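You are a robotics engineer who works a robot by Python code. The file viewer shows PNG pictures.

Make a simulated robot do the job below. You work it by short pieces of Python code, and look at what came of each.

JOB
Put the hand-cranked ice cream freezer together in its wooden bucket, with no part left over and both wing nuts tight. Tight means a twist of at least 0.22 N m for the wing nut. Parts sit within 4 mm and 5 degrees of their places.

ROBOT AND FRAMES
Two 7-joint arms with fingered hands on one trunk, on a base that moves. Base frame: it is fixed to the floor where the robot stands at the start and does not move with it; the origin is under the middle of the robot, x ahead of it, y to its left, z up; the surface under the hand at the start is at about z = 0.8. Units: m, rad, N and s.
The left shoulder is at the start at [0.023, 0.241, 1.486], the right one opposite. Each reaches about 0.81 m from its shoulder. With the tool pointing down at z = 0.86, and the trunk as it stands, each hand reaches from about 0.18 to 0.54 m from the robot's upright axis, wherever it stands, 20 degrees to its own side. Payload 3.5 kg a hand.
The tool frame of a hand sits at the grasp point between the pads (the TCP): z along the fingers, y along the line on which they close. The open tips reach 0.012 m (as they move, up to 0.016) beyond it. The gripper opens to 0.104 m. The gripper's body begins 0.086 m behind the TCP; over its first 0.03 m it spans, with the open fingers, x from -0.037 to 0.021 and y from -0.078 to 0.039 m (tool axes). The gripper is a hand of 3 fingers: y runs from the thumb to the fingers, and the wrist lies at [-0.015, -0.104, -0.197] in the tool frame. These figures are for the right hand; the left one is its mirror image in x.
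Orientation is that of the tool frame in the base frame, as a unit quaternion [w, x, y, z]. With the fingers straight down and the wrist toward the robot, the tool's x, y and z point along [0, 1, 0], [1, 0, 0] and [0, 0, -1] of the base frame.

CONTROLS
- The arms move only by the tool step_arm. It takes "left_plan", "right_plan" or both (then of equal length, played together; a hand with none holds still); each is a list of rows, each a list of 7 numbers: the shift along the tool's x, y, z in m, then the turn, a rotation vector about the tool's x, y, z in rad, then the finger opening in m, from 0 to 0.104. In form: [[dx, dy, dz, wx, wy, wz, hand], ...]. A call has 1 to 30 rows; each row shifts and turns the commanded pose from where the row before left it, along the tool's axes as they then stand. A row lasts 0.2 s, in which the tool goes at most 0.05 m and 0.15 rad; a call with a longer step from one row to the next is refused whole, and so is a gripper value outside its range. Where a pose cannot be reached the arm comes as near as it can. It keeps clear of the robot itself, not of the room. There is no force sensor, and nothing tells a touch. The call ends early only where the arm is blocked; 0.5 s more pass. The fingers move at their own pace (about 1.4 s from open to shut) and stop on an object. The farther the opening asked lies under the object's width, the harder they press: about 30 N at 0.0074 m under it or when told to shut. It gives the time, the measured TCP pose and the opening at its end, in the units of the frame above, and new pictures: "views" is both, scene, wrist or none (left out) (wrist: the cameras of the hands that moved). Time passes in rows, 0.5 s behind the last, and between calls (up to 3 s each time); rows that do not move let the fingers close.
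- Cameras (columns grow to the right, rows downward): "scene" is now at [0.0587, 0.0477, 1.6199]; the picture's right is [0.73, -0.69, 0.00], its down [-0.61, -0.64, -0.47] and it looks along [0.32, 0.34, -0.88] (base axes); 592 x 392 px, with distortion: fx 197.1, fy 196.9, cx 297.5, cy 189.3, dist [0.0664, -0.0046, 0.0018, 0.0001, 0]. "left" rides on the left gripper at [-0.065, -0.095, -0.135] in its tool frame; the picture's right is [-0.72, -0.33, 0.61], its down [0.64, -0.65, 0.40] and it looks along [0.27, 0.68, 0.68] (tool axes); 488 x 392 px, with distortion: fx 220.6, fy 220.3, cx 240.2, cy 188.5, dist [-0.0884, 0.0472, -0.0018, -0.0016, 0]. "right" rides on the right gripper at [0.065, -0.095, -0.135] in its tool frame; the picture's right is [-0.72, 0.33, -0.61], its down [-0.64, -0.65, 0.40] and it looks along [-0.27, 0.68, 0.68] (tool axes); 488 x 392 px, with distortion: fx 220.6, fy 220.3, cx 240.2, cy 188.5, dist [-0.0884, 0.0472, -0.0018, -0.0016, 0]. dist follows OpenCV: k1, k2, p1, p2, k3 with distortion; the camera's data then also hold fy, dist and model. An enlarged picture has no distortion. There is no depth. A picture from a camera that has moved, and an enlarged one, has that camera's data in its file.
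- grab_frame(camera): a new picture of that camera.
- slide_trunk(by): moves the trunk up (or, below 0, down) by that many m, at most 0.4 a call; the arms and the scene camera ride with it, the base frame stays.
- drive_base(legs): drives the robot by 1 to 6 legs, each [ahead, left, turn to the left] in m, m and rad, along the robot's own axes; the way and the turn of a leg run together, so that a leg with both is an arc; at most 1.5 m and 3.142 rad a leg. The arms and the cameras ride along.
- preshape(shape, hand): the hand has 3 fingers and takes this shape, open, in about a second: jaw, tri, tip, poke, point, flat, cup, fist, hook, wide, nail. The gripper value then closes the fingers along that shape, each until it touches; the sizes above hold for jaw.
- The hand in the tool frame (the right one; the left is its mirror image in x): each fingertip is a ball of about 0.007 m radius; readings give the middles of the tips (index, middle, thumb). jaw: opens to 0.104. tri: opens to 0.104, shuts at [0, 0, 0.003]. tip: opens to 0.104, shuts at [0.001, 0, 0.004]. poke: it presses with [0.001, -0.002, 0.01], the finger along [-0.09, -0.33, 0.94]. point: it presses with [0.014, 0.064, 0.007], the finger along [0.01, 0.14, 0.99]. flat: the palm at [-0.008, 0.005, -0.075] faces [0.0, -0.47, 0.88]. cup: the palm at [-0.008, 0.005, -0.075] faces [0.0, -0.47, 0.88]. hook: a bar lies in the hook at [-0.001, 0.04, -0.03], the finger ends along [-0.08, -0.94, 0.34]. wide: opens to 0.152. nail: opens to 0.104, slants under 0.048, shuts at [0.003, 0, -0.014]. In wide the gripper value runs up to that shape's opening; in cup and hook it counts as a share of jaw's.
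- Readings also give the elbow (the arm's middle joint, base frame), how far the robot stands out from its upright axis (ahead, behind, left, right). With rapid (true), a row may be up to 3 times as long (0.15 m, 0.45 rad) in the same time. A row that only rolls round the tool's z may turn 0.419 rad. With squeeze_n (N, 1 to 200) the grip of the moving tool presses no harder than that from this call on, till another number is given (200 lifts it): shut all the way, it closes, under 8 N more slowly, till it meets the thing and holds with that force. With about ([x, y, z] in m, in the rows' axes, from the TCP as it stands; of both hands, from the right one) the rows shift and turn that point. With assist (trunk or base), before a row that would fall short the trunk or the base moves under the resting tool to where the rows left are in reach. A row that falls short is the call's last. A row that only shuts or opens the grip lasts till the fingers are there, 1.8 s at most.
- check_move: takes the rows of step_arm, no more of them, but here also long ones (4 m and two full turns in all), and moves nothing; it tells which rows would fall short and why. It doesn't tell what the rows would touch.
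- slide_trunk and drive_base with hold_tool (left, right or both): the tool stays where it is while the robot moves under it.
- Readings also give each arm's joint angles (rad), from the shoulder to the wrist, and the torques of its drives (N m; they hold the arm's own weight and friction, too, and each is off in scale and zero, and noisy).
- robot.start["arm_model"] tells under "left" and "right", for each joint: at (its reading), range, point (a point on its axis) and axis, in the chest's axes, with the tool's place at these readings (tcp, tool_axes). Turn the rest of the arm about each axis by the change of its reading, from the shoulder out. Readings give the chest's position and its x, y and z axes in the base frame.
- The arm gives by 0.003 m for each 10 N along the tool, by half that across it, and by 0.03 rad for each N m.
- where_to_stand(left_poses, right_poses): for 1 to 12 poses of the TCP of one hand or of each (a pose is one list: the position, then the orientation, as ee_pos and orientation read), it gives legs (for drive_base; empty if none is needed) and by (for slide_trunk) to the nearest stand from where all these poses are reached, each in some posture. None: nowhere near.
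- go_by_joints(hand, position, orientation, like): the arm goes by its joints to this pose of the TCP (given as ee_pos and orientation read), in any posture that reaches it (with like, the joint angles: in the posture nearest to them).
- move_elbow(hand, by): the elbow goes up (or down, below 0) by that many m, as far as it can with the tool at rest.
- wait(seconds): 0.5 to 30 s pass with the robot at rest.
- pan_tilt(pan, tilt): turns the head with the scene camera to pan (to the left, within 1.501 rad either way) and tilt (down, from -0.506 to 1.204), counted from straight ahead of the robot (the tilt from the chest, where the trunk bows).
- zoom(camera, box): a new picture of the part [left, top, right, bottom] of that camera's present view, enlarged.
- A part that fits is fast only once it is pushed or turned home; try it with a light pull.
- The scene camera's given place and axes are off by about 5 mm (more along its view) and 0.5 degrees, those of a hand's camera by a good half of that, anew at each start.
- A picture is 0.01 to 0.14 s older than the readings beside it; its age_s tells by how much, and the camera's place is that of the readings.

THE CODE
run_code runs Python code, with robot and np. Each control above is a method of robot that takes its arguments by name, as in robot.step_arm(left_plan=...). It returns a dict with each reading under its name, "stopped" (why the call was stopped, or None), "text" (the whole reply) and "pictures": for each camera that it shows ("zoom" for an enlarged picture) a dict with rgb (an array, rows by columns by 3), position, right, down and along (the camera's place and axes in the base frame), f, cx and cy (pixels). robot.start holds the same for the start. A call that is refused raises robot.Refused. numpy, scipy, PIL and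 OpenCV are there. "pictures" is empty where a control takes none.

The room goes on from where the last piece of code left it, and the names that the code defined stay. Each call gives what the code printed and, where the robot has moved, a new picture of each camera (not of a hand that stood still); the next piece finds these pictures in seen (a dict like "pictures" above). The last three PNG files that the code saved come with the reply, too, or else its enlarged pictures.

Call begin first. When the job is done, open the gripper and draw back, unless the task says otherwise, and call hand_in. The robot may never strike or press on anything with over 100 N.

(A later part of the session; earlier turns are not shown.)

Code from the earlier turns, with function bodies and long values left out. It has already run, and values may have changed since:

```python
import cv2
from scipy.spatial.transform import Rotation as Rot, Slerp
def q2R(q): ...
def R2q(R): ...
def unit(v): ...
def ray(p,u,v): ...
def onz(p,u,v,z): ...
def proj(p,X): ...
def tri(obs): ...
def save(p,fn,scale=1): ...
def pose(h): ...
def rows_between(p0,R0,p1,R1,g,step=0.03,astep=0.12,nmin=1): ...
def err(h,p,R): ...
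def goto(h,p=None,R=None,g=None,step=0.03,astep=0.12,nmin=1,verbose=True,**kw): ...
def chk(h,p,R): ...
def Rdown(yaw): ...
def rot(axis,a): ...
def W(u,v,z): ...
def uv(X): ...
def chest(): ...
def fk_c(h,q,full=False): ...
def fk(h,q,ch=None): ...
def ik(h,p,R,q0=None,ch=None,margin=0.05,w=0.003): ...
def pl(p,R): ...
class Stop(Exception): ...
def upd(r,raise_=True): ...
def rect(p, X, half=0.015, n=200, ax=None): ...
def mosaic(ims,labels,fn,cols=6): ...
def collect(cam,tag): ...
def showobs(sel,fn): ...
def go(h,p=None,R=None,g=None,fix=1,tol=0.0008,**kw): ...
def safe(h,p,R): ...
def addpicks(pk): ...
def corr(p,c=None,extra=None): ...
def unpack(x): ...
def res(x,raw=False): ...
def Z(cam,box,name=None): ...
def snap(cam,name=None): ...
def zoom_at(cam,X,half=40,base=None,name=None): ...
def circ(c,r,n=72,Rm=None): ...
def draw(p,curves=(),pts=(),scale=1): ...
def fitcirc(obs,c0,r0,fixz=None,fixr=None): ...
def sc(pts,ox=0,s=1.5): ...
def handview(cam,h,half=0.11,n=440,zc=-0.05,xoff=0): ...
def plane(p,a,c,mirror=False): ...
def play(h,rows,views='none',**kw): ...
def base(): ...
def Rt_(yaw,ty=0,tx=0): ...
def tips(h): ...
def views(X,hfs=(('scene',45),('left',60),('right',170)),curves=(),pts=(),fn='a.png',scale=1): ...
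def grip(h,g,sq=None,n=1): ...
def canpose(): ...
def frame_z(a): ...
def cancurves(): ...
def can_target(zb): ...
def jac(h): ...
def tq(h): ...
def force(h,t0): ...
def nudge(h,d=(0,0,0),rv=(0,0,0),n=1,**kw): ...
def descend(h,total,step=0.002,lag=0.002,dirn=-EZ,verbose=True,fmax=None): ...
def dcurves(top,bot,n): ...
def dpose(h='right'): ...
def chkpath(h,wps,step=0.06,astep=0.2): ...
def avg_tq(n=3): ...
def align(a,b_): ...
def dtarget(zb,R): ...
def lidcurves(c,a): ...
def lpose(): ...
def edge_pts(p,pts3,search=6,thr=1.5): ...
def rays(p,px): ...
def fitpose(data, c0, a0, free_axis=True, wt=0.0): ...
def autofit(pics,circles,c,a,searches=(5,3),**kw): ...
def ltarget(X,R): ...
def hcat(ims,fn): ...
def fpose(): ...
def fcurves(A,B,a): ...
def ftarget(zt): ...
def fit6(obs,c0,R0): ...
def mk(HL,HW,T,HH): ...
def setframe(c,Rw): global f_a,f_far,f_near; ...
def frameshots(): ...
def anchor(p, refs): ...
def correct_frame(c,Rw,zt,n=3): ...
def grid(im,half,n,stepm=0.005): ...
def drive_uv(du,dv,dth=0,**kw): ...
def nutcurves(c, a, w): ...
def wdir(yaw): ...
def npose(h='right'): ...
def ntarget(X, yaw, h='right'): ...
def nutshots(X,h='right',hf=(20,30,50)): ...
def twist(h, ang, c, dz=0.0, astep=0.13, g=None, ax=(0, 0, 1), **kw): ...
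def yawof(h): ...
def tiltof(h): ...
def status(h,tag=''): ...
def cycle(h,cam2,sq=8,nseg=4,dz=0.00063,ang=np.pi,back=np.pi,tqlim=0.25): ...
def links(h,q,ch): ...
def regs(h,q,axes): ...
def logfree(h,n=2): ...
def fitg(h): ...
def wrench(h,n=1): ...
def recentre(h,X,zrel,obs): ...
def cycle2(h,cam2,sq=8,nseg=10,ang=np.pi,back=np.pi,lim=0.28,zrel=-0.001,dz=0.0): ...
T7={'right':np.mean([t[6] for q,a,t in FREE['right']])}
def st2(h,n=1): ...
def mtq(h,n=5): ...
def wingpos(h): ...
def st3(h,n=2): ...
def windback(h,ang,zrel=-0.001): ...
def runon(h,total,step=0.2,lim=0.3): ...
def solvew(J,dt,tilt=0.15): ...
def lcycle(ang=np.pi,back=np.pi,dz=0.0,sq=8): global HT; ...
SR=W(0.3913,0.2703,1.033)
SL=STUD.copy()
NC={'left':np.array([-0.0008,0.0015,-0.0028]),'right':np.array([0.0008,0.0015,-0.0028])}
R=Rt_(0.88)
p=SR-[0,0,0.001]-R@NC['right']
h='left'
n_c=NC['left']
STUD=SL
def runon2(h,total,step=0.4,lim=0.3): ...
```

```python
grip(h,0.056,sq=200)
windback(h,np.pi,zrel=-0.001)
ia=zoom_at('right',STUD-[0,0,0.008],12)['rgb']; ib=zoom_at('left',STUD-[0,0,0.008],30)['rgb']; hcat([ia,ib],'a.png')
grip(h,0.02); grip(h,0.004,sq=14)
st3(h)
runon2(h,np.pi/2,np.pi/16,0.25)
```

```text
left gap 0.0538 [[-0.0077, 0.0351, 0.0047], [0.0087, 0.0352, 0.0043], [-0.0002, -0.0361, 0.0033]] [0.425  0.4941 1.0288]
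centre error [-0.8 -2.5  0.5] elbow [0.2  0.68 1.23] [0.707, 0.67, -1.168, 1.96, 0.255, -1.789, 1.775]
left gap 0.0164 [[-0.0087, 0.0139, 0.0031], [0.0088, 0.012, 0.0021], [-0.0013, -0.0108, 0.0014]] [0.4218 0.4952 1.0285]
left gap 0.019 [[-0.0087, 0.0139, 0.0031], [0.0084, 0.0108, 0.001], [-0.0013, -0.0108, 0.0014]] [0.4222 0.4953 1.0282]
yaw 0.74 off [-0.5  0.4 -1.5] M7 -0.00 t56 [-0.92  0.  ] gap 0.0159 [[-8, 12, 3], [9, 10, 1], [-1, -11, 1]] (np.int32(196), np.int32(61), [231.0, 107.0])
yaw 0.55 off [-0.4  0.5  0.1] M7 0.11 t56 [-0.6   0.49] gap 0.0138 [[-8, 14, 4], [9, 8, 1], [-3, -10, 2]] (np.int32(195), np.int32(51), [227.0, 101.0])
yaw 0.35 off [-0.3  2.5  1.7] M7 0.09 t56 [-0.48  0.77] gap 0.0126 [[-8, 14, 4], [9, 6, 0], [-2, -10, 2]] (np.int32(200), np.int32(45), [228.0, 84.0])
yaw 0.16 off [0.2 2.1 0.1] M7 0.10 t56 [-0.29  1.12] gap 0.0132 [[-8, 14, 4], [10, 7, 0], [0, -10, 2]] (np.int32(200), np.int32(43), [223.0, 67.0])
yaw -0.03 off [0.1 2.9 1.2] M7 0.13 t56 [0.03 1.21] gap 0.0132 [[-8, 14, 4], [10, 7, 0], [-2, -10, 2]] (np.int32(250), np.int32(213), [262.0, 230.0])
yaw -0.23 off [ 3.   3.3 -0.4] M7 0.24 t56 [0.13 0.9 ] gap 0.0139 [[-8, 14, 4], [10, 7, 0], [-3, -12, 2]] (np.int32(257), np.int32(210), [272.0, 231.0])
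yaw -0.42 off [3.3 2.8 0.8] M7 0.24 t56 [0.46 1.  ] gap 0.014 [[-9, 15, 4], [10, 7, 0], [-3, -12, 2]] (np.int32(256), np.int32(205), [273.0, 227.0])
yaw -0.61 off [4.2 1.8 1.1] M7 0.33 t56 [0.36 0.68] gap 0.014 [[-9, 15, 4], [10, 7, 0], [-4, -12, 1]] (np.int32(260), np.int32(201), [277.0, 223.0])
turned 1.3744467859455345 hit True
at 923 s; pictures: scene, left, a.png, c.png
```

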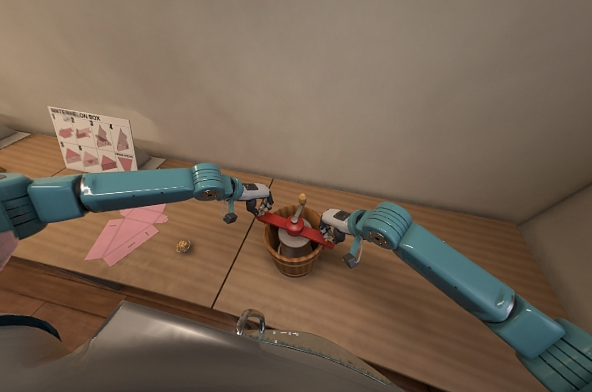

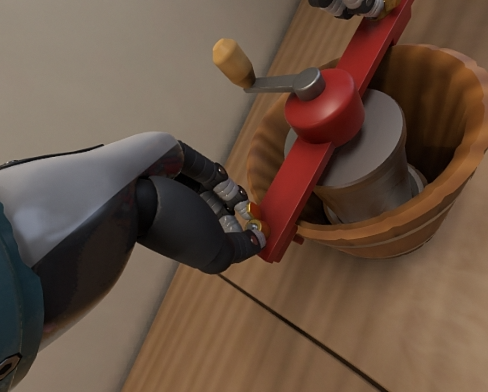

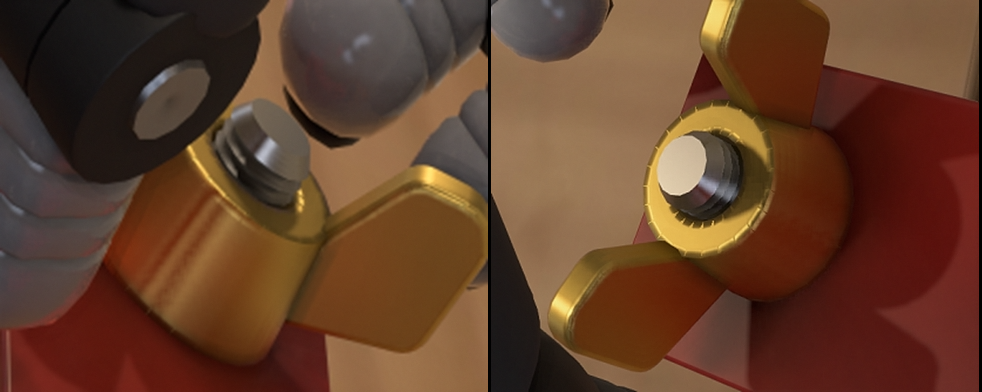

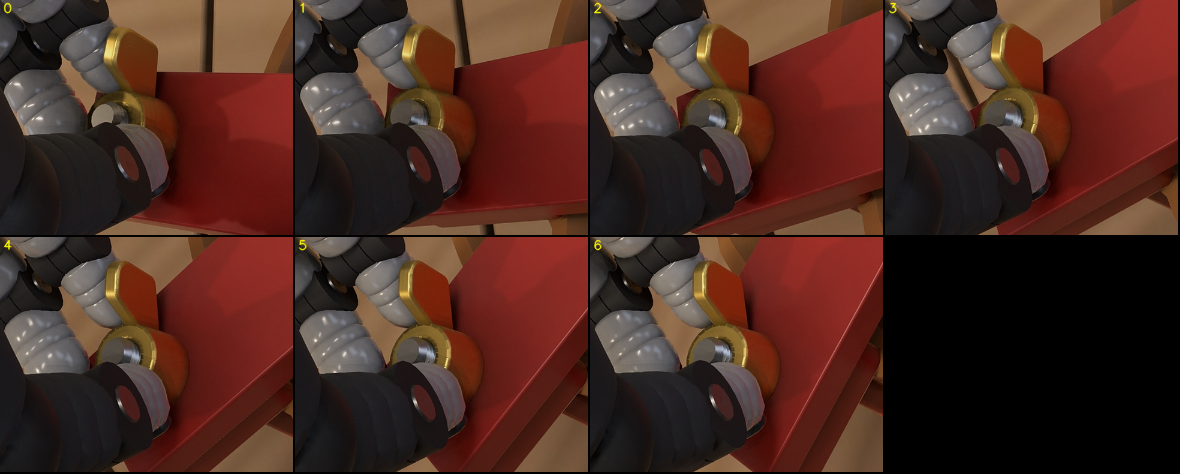

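```python
t1=mtq(h,8); J=jac(h); P1=pose(h); r1=tq('right')
views(STUD-[0,0,0.005],(('scene',14),('left',40),('right',14)),curves=[circ(STUD,0.003)],fn='a.png')
grip(h,0.056,sq=200)
t0=mtq(h,8); P0=pose(h)
print((t1-t0).round(2)); solvew(J,t1-t0)
print('spring back mm',(uv(P0[0]-P1[0])*1000).round(1),'rot',uv(Rot.from_matrix(P0[1]@P1[1].T).as_rotvec()).round(4))
views(STUD-[0,0,0.005],(('scene',14),('left',40),('right',14)),curves=[circ(STUD,0.003)],fn='b.png')
```

```text
left gap 0.0553 [[-0.0088, 0.0355, 0.0032], [0.0098, 0.0341, 0.0041], [0.0003, -0.0356, 0.0027]] [0.4237 0.4955 1.0298]
[-2.25 -2.05 -2.25  1.23  0.52  0.19 -0.26]
  F [-1.6 -2.8 -4.4] Mxy [-0.19  0.02] clockwise twist 0.55 +- 0.13 res [-0.5 -0.   0.4  0.   0.  -0.  -0. ]
  F [-1.5 -3.2 -4.4] Mxy [-0.08  0.01] clockwise twist 0.50 +- 0.09 res [-0.4 -0.4  0.4  0.3 -0.3 -0.3  0.1]
  F [-1.5 -3.5 -4.4] Mxy [-0.01  0.  ] clockwise twist 0.45 +- 0.05 res [-0.4 -0.7  0.4  0.5 -0.5 -0.5  0.2]
spring back mm [-3.8 -3.2 -1.8] rot [-0.0038  0.0051 -0.0184]
at 932 s; pictures: scene, left, a.png, b.png
```

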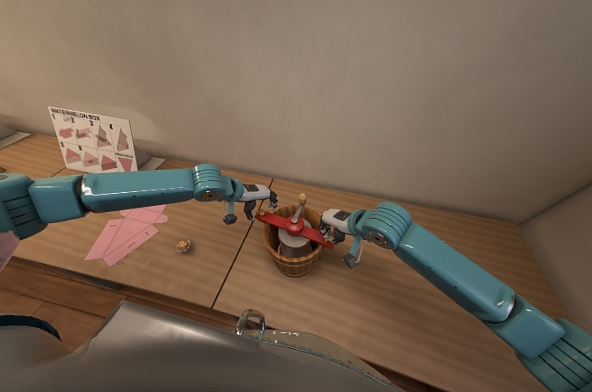

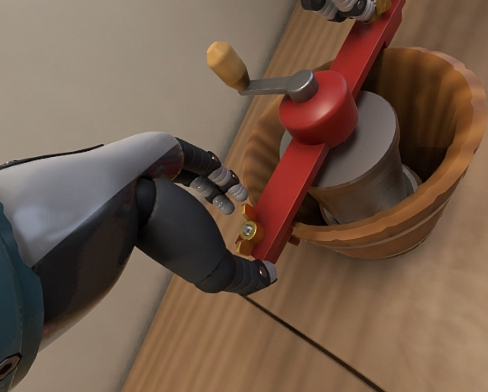

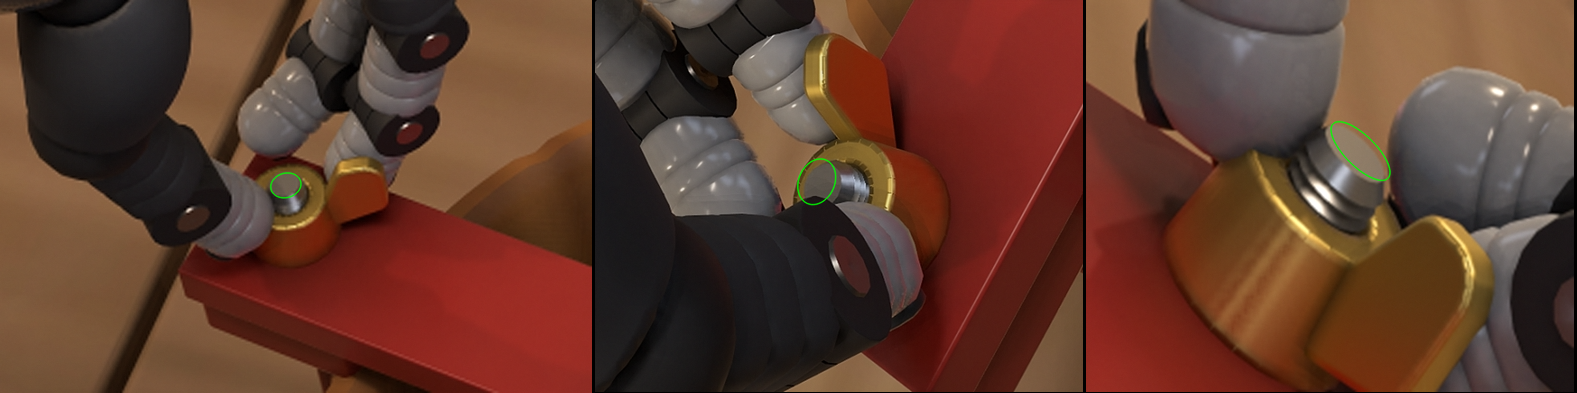

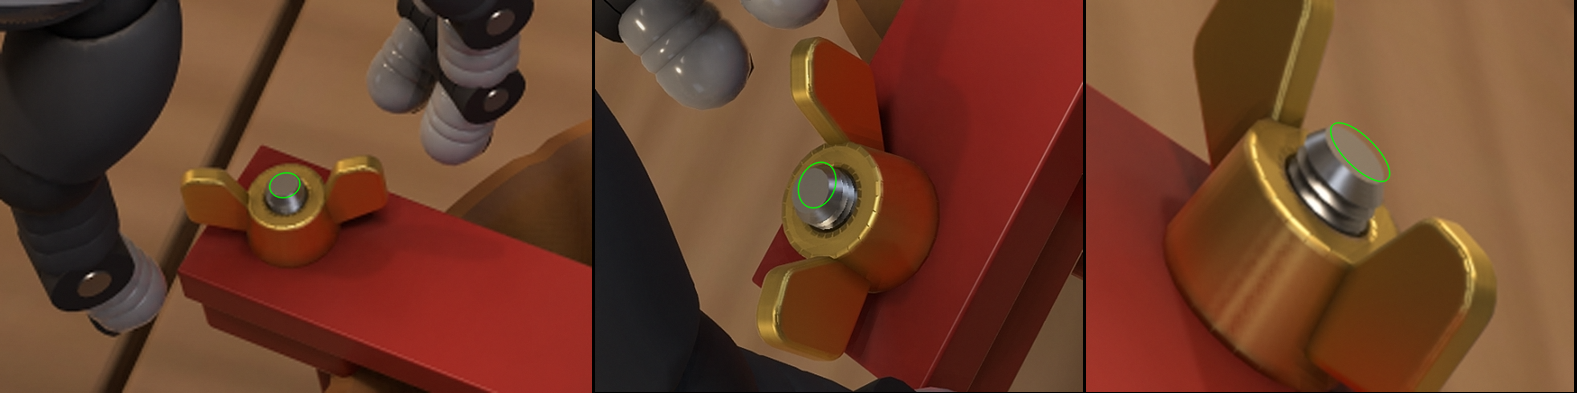

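```python
h='left'; n_c=NC['left']; STUD=SL
twist(h,-0.58,n_c)
e=npose(h)[0]-(SL-[0,0,0.001]); print(uv(e)*1000)
if np.linalg.norm(e)>0.001: nudge(h,-0.8*e)
grip(h,0.02,sq=200); grip(h,0.006,sq=10)
h='right'; n_c=NC['right']; STUD=SR
grip(h,0.03,sq=200)
e=npose(h)[0]-(SR-[0,0,0.0012]); print(uv(e)*1000)
if np.linalg.norm(e)>0.0007: nudge(h,-0.9*e)
status(h)
tb=mtq(h,4); print(tb.round(2))
ref=zoom_at('scene',SR-[0,0,0.005],14,name='ref')
grip(h,0.02); grip(h,0.004,sq=14)
m,im=st3(h)
hcat([ref['rgb'],im,zoom_at('left',SL,40)['rgb']],'a.png')
```

```text
[-0.1143 -1.4423 -0.3983]
left gap 0.02 [[-0.0079, 0.0169, 0.0039], [0.0094, 0.0162, 0.0033], [0.0005, -0.017, 0.0031]] [0.4228 0.4967 1.0297]
left gap 0.0095 [[-0.0086, 0.0127, 0.0039], [0.0088, 0.0101, 0.003], [0.0001, -0.0123, 0.0039]] [0.423  0.4967 1.0297]
right gap 0.0304 [[0.0089, 0.0229, 0.0041], [-0.0091, 0.0224, 0.0042], [-0.0005, -0.0229, 0.0035]] [0.3914 0.2686 1.0309]
[ 0.4515 -0.0832  1.9032]
 yaw 0.88 tilt [0.001 0.002] nut-stud [-0.7 -0.1 -1.9] gap 0.0304 [[8.9, 22.9, 4.1], [-9.1, 22.4, 4.2], [-0.5, -22.9, 3.5]] tq [-0.37, 0.54, -0.09]
[ 9.54  0.99  4.19  4.43 -0.3   0.51 -0.05]
right gap 0.0177 [[0.0089, 0.0167, 0.0041], [-0.0087, 0.0167, 0.004], [-0.001, -0.0178, 0.0027]] [0.3902 0.2687 1.0283]
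right gap 0.0097 [[0.0093, 0.0125, 0.0037], [-0.0092, 0.0104, 0.0032], [0.0002, -0.0119, 0.0031]] [0.3905 0.2678 1.0274]
yaw 0.88 off [-0.4 -0.8 -2.7] M7 0.01 t56 [-0.37  0.96] gap 0.0092 [[9, 11, 4], [-9, 10, 3], [0, -12, 3]] (np.int32(124), np.int32(106), [176.0, 174.0])
at 944 s; pictures: scene, right, left, a.png
```

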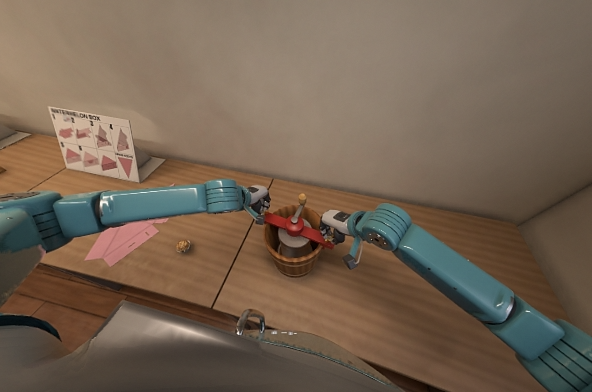

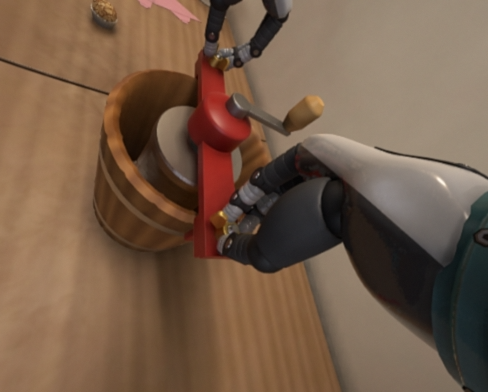

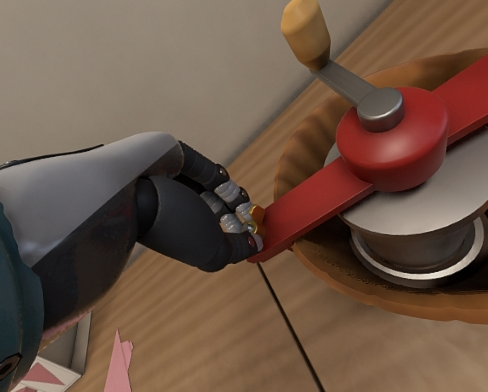

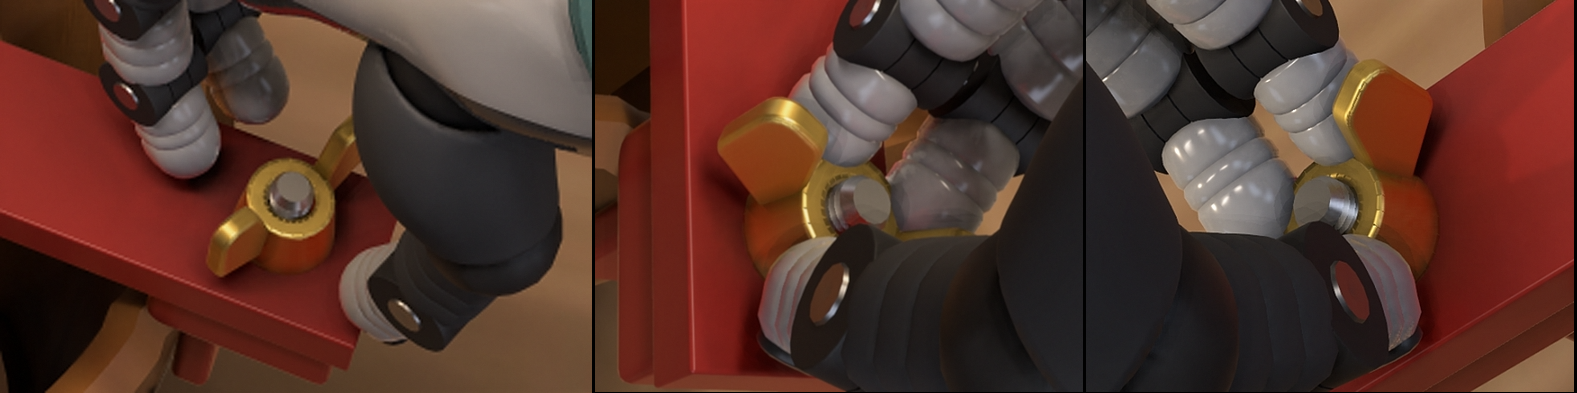

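```python
nudge(h,[0,0,0.0015]); status(h)
ims=[]
for k in range(7):
    twist(h,0.14,n_c); m,im=st3(h,3)
    ims+= [cv2.resize(im,(400,320)), cv2.resize(np.array(zoom_at('scene',SR-[0,0,0.005],14)['rgb']).astype(np.uint8),(480,320))[:,40:440]]
    if m>0.3: break
mosaic(ims,[str(i//2) for i in range(len(ims))],'c.png',4)
```

```text
yaw 0.88 tilt [0.001 0.002] nut-stud [-0.6 -1.  -2.4] gap 0.0093 [[8.2, 11.9, 4.3], [-9.2, 10.4, 3.2], [-0.2, -10.8, 2.7]] tq [-0.41, 0.9, 0.03]
yaw 0.74 off [-1.  -1.3 -2.3] M7 0.02 t56 [-1.05  0.94] gap 0.0101 [[8, 11, 5], [-8, 11, 3], [-2, -11, 2]] (np.int32(120), np.int32(123), [174.0, 184.0])
yaw 0.60 off [ 0.5 -0.8 -1.4] M7 0.00 t56 [-1.43  0.66] gap 0.008 [[9, 10, 3], [-8, 12, 2], [-1, -11, 3]] (np.int32(115), np.int32(146), [170.0, 199.0])
yaw 0.46 off [-0.8  1.2 -1.4] M7 0.13 t56 [-1.42  0.54] gap 0.0098 [[8, 9, 3], [-8, 13, 4], [0, -11, 2]] (np.int32(118), np.int32(170), [168.0, 210.0])
yaw 0.33 off [-0.9  0.1 -1.6] M7 0.11 t56 [-1.62 -0.34] gap 0.0106 [[9, 9, 3], [-8, 14, 4], [0, -11, 2]] (np.int32(120), np.int32(190), [154.0, 222.0])
yaw 0.20 off [-1.4  2.5  0.5] M7 0.00 t56 [-1.82 -1.05] gap 0.0088 [[8, 7, 2], [-9, 14, 5], [1, -11, 3]] (np.int32(126), np.int32(197), [163.0, 235.0])
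yaw 0.06 off [-1.   3.8  1.2] M7 0.04 t56 [-1.87 -1.68] gap 0.0092 [[8, 8, 2], [-7, 16, 5], [-1, -12, 2]] (np.int32(135), np.int32(198), [176.0, 243.0])
yaw -0.08 off [0.1 3.7 1.6] M7 0.10 t56 [-1.92 -1.83] gap 0.0089 [[8, 8, 4], [-8, 17, 4], [-4, -11, 3]] (np.int32(144), np.int32(202), [185.0, 257.0])
at 958 s; pictures: scene, right, c.png
```

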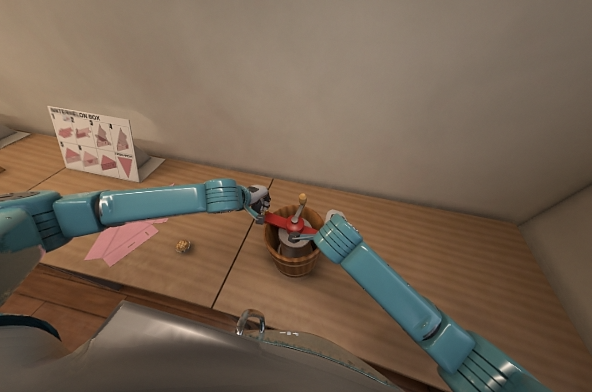

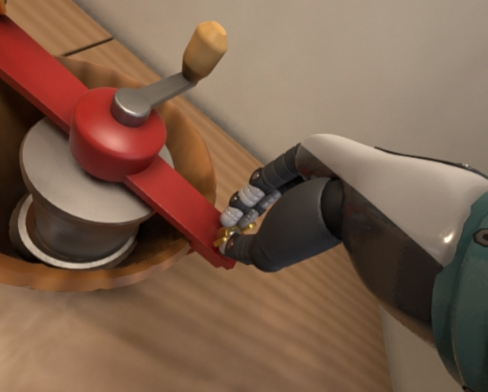

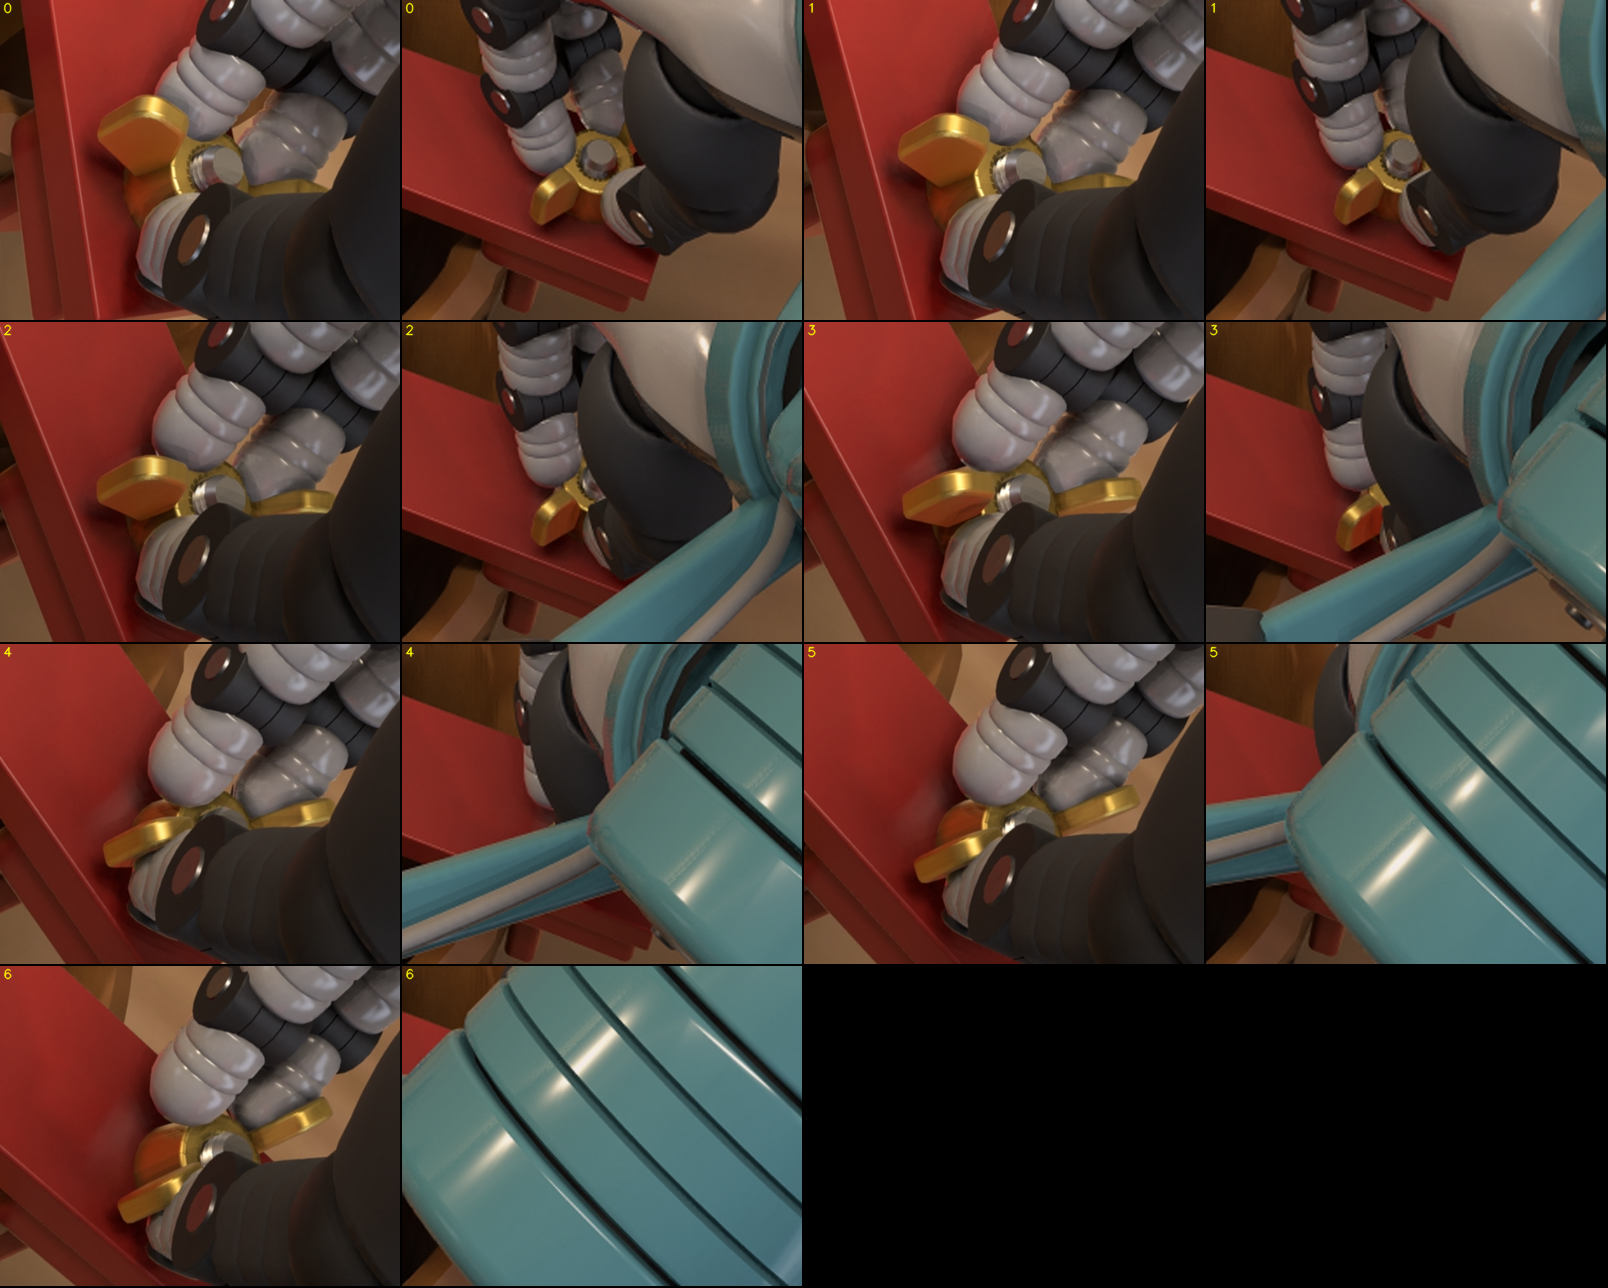

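```python
t1=mtq(h,8); J=jac(h); P1=pose(h)
grip(h,0.056,sq=200)
t0=mtq(h,8); P0=pose(h)
print((t1-t0).round(2)); solvew(J,t1-t0)
print('spring back mm',(uv(P0[0]-P1[0])*1000).round(1),'rot',uv(Rot.from_matrix(P0[1]@P1[1].T).as_rotvec()).round(4))
twist(h,-0.96,n_c)
now=zoom_at('scene',SR-[0,0,0.005],14,name='now')
hcat([ref['rgb'],now['rgb'],zoom_at('right',SR,40)['rgb']],'a.png')
```

```text
right gap 0.0552 [[0.0074, 0.0347, 0.0036], [-0.0089, 0.0348, 0.0033], [0.0, -0.0361, 0.0037]] [0.3885 0.2681 1.0293]
[ 0.17  4.24  1.88 -1.35 -1.19 -1.94  0.08]
  F [-0.8 -8.6  1.3] Mxy [-0.09  0.01] clockwise twist 0.53 +- 0.13 res [-0.2 -0.1  0.1  0.  -0.   0.  -0. ]
  F [-0.9 -8.9  1.3] Mxy [-0.03 -0.01] clockwise twist 0.50 +- 0.08 res [-0.2  0.1  0.2  0.1  0.   0.  -0. ]
  F [-0.9 -9.   1.3] Mxy [-0. -0.] clockwise twist 0.49 +- 0.05 res [-0.2  0.2  0.3  0.1  0.1  0.1  0. ]
spring back mm [-1.1 -5.  -2.5] rot [-0.0084  0.0017 -0.02  ]
at 969 s; pictures: scene, right, a.png
```

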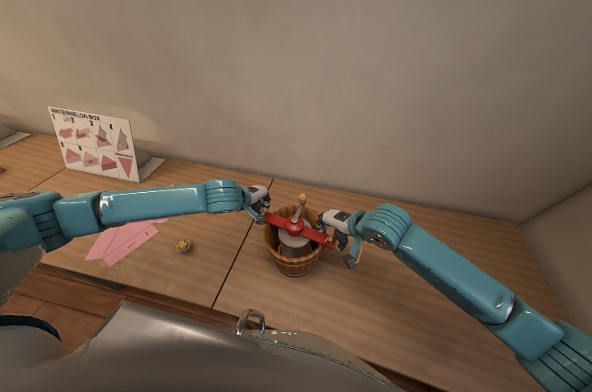

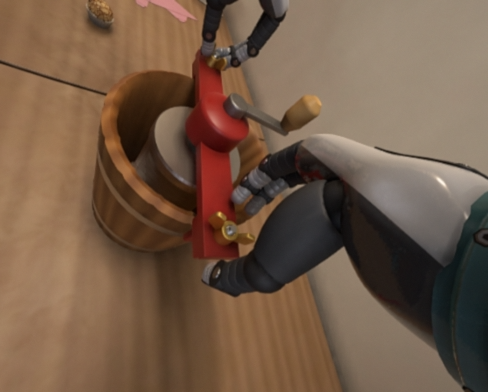

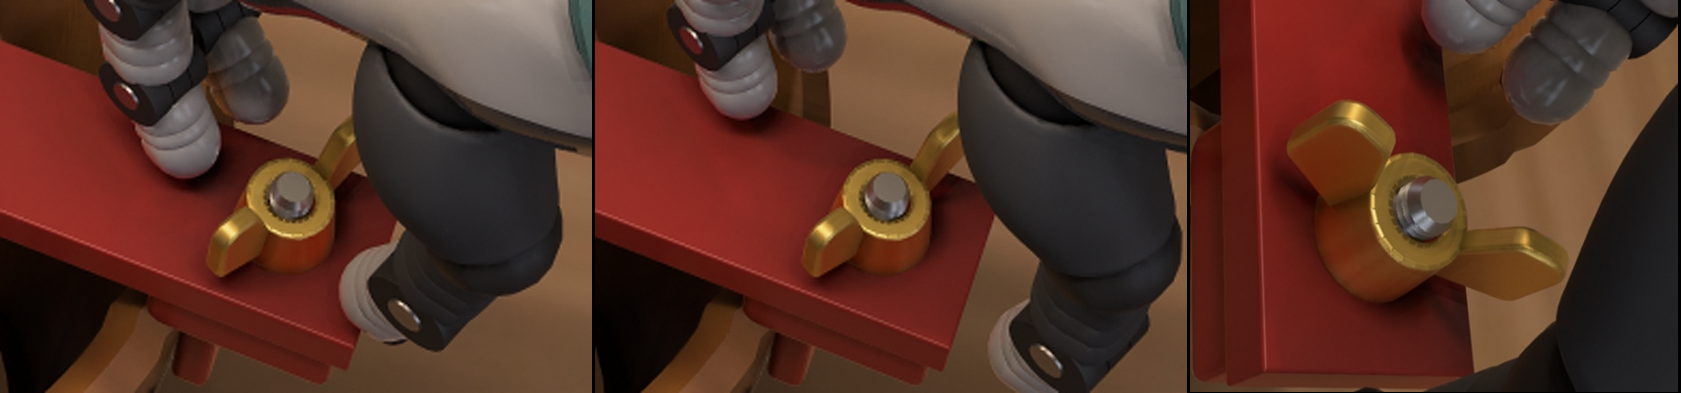

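```python
grip('left',0.056,sq=200)
for h in ('left','right'):
    p,R=pose(h); go(h,p+[0,0,0.03],R,step=0.012,fix=0)
pl,Rl=pose('left'); pr_,Rr=pose('right')
tl=W(0.40,0.60,1.12); tr=W(0.36,0.16,1.12)
print(chkpath('left',[(pl+[0,0,0.05],Rl),(tl,Rt_(-0.9))]), chkpath('right',[(pr_+[0,0,0.05],Rr),(tr,Rt_(1.2))]))
go('left',pl+[0,0,0.05],Rl,fix=0); go('left',tl,Rt_(-0.9),fix=0)
go('right',pr_+[0,0,0.05],Rr,fix=0); go('right',tr,Rt_(1.2),fix=0)
C=(SL+SR)/2
views(C-[0,0,0.06],(('scene',60),('left',130),('right',130)),fn='a.png')
```

```text
left gap 0.0544 [[-0.0087, 0.0346, 0.005], [0.0086, 0.0358, 0.0034], [-0.0001, -0.0357, 0.0026]] [0.4238 0.4975 1.0288]
left uvz [0.4232 0.497  1.0587] err mm [-0.6 -0.5 -0.1] rot [0. 0. 0.] gap 0.0543 elbow [0.17 0.75 1.29]
right uvz [0.3914 0.2674 1.0593] err mm [ 0.2 -1.2 -1.4] rot [0.    0.002 0.002] gap 0.0552 elbow [ 0.21 -0.07  1.19]
every row is in reach n=6 every row is in reach n=3
left uvz [0.4231 0.4968 1.1086] err mm [-0.2 -0.2  0.1] rot [0. 0. 0.] gap 0.0544 elbow [0.17 0.76 1.32]
left uvz [0.4004 0.5997 1.1205] err mm [ 0.4 -0.3  0.5] rot [0.008 0.002 0.001] gap 0.0544 elbow [0.1  0.8  1.38]
right uvz [0.3893 0.2686 1.1097] err mm [-2.   1.2  0.4] rot [-0.002  0.    -0.002] gap 0.0552 elbow [ 0.23 -0.07  1.21]
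right uvz [0.3601 0.1607 1.1202] err mm [0.1 0.7 0.2] rot [-0.004  0.     0.002] gap 0.0552 elbow [ 0.19 -0.17  1.25]
at 978 s; pictures: scene, right, left, a.png
```

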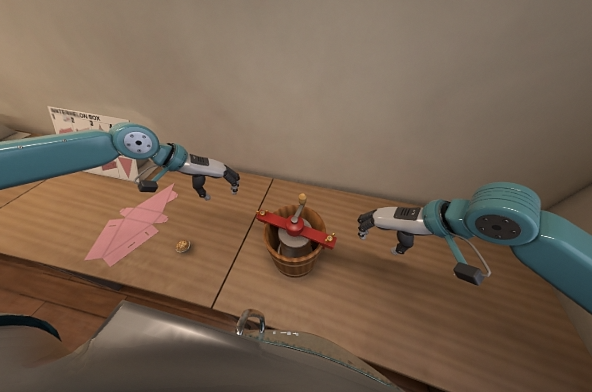

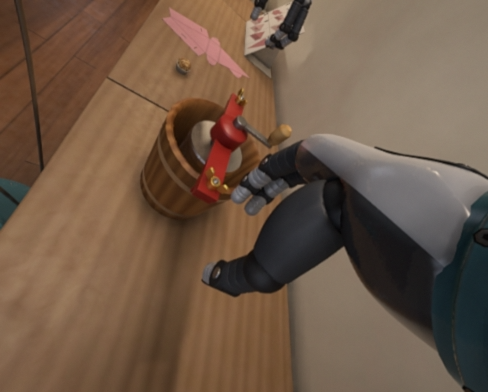

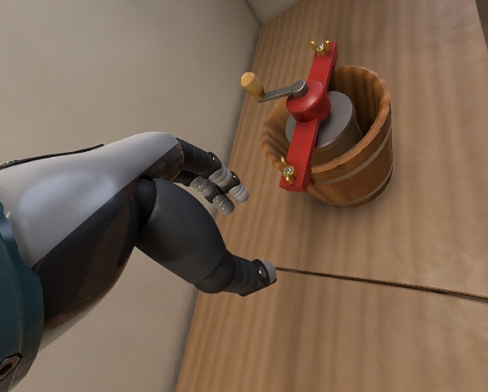

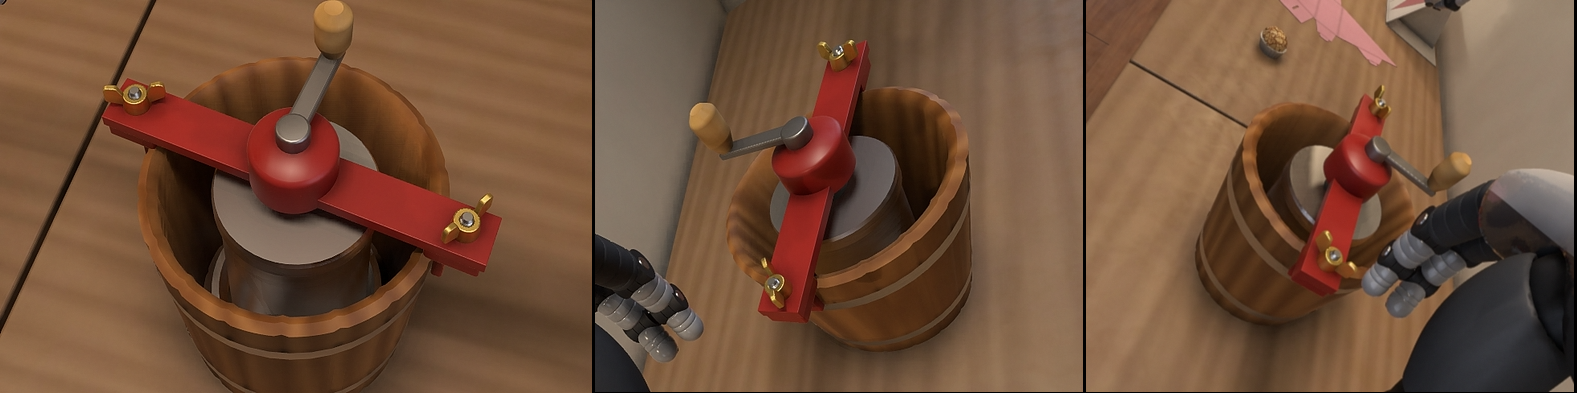

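```python
a=Z('scene',[70,170,250,290])['rgb']; b=Z('scene',[160,230,208,262])['rgb']; c=Z('scene',[330,200,590,372])['rgb']
hcat([a,b,c],'a.png')
ims=[]
for cam,X,hf in (('left',SL-[0,0,0.02],30),('right',SR-[0,0,0.02],30),('scene',SL-[0,0,0.02],16),('scene',SR-[0,0,0.02],16),('left',C-[0,0,0.05],50),('right',C-[0,0,0.05],45)):
    p=zoom_at(cam,X,hf); ims.append(cv2.resize(np.array(p['rgb']).astype(np.uint8),(int(392*p['rgb'].shape[1]/p['rgb'].shape[0]),392))[:,:488] if cam!='scene' else np.array(p['rgb']).astype(np.uint8)[:392,52:540])
mosaic([cv2.resize(i,(488,392)) for i in ims],[str(i) for i in range(len(ims))],'b.png',3)
```

```text
at 978 s; pictures: a.png, b.png
```

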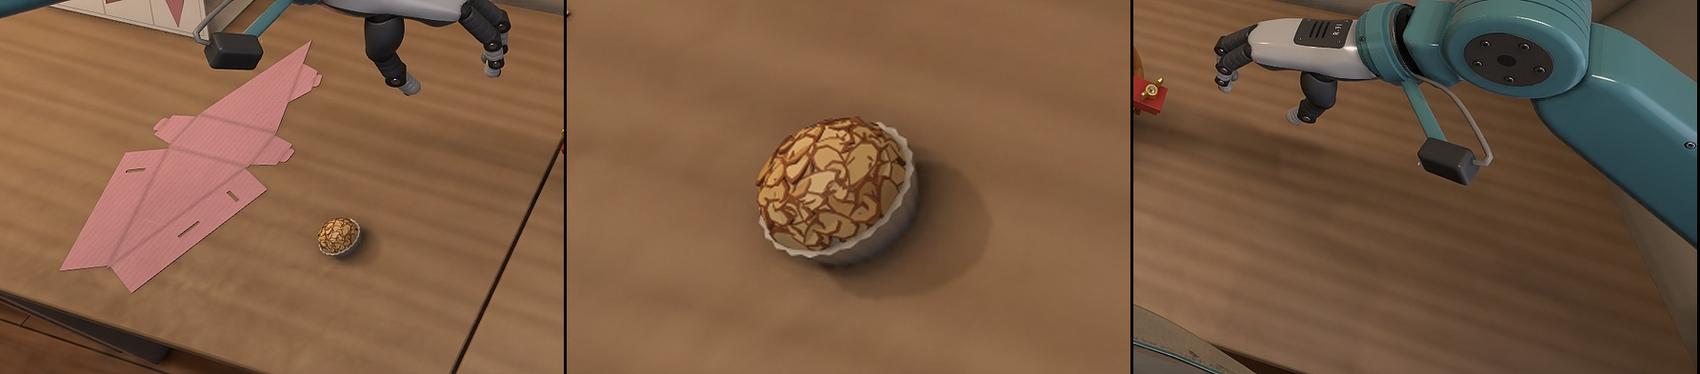

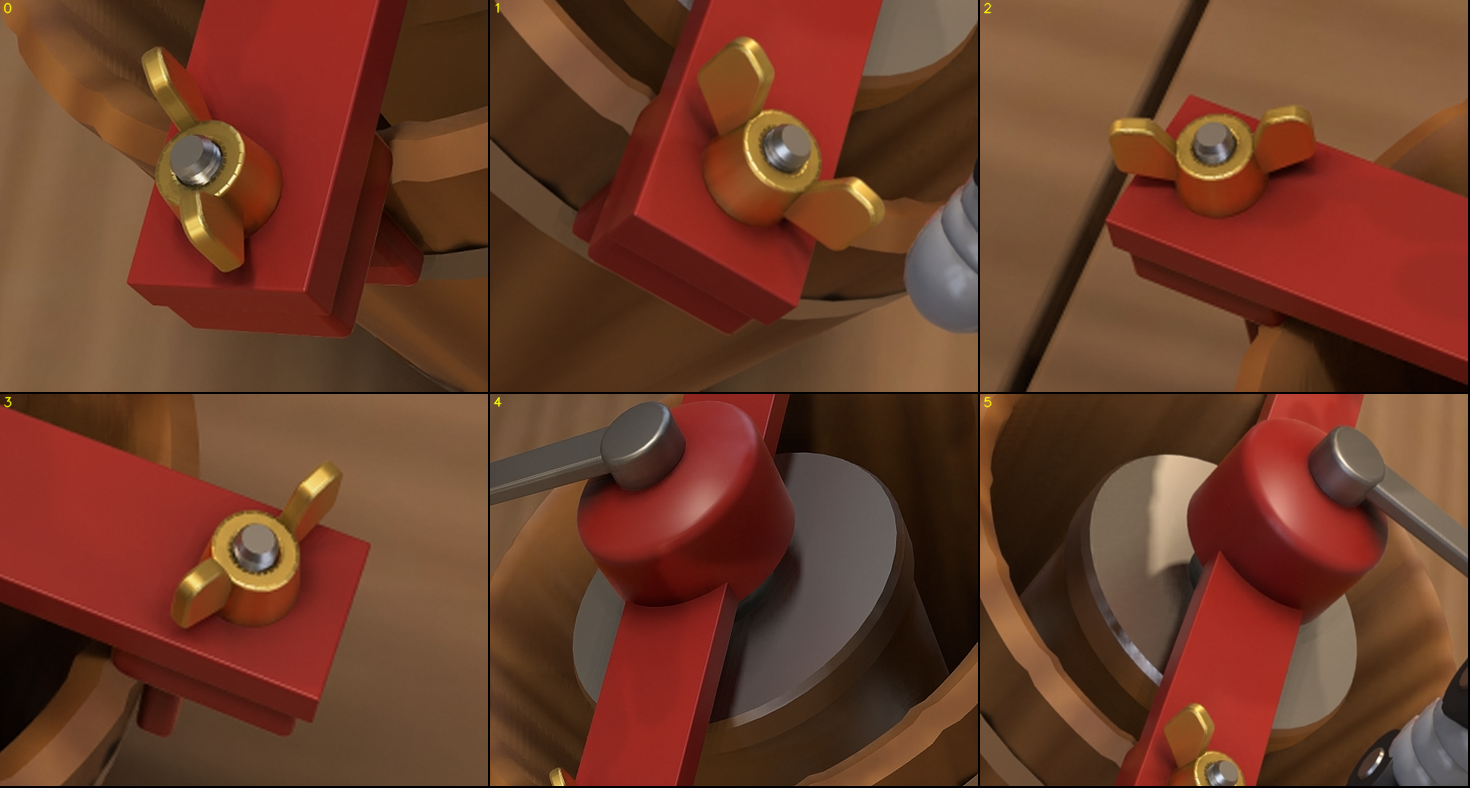

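```python
tl=W(0.34,0.66,1.17); tr=W(0.32,0.06,1.17)
print(chkpath('left',[(tl,Rt_(-0.7))]), chkpath('right',[(tr,Rt_(0.9))]))
go('left',tl,Rt_(-0.7),g=0.1,fix=0); go('right',tr,Rt_(0.9),g=0.1,fix=0)
grip('left',0.104,sq=200); grip('right',0.104,sq=200)
ims=[]
for pan in (-0.6,1.0,0.25):
    r=robot.pan_tilt(pan=pan,tilt=0.85); upd(r); ims.append(np.array(r['pictures']['scene']['rgb']).astype(np.uint8))
hcat(ims,'a.png')
st=np.array(robot.start['pictures']['scene']['rgb']).astype(np.uint8)
hcat([st,zoom_at('scene',C-[0,0,0.08],70)['rgb']],'b.png')
```

```text
every row is in reach n=2 every row is in reach n=2
left uvz [0.3387 0.6616 1.1704] err mm [-1.3  1.6  0.4] rot [0.    0.    0.001] gap 0.1015 elbow [0.01 0.81 1.44]
right uvz [0.3214 0.0589 1.168 ] err mm [ 1.4 -1.1 -2. ] rot [ 0.003 -0.007  0.002] gap 0.0974 elbow [ 0.1  -0.25  1.34]
left gap 0.0998 [[-0.0087, 0.058, 0.0028], [0.0088, 0.0593, 0.0043], [0.0, -0.0591, 0.0015]] [0.3391 0.6619 1.1688]
right gap 0.1011 [[0.0085, 0.056, 0.0041], [-0.0092, 0.0592, 0.0033], [0.0003, -0.0602, 0.0007]] [0.3213 0.0589 1.1679]
at 988 s; pictures: scene, right, left, a.png, b.png
```

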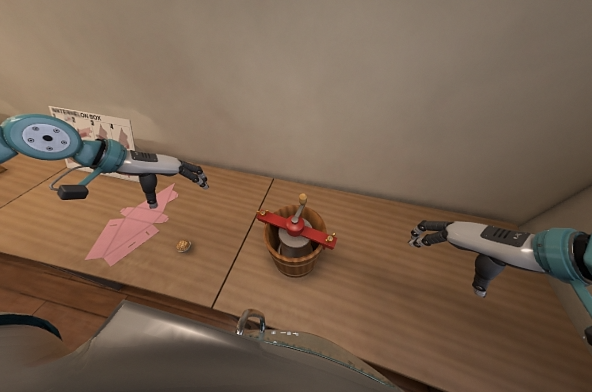

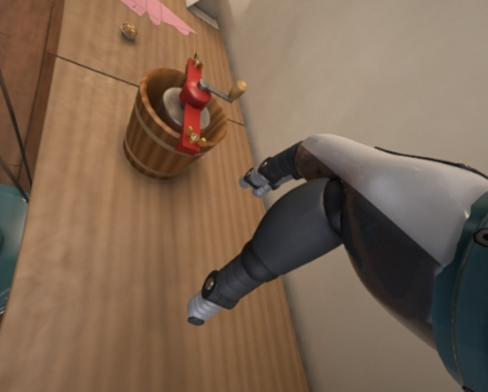

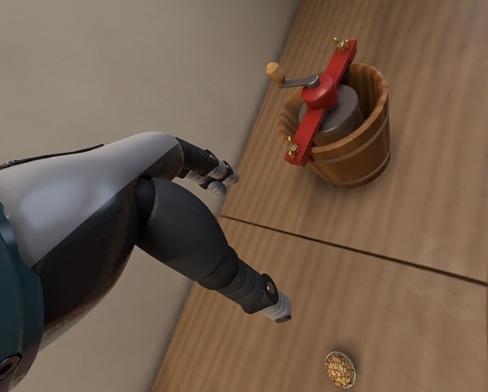

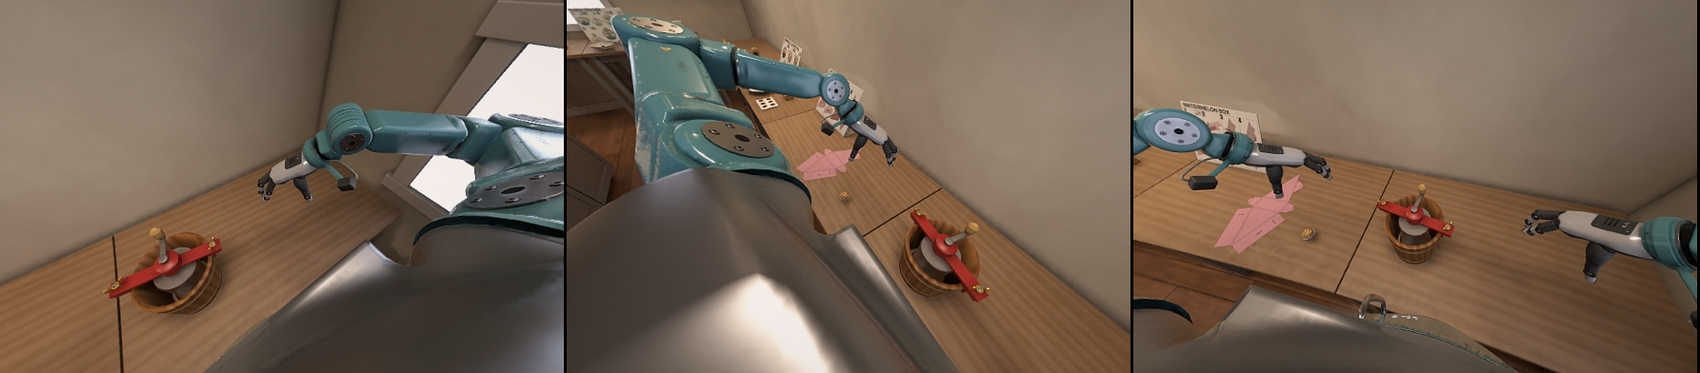

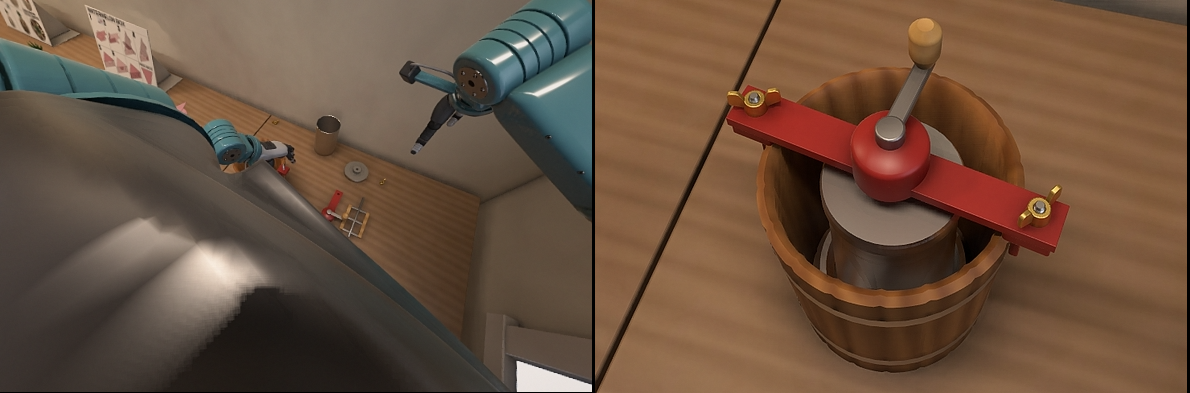

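Request:
hand_in()

```text
Handed in.
```

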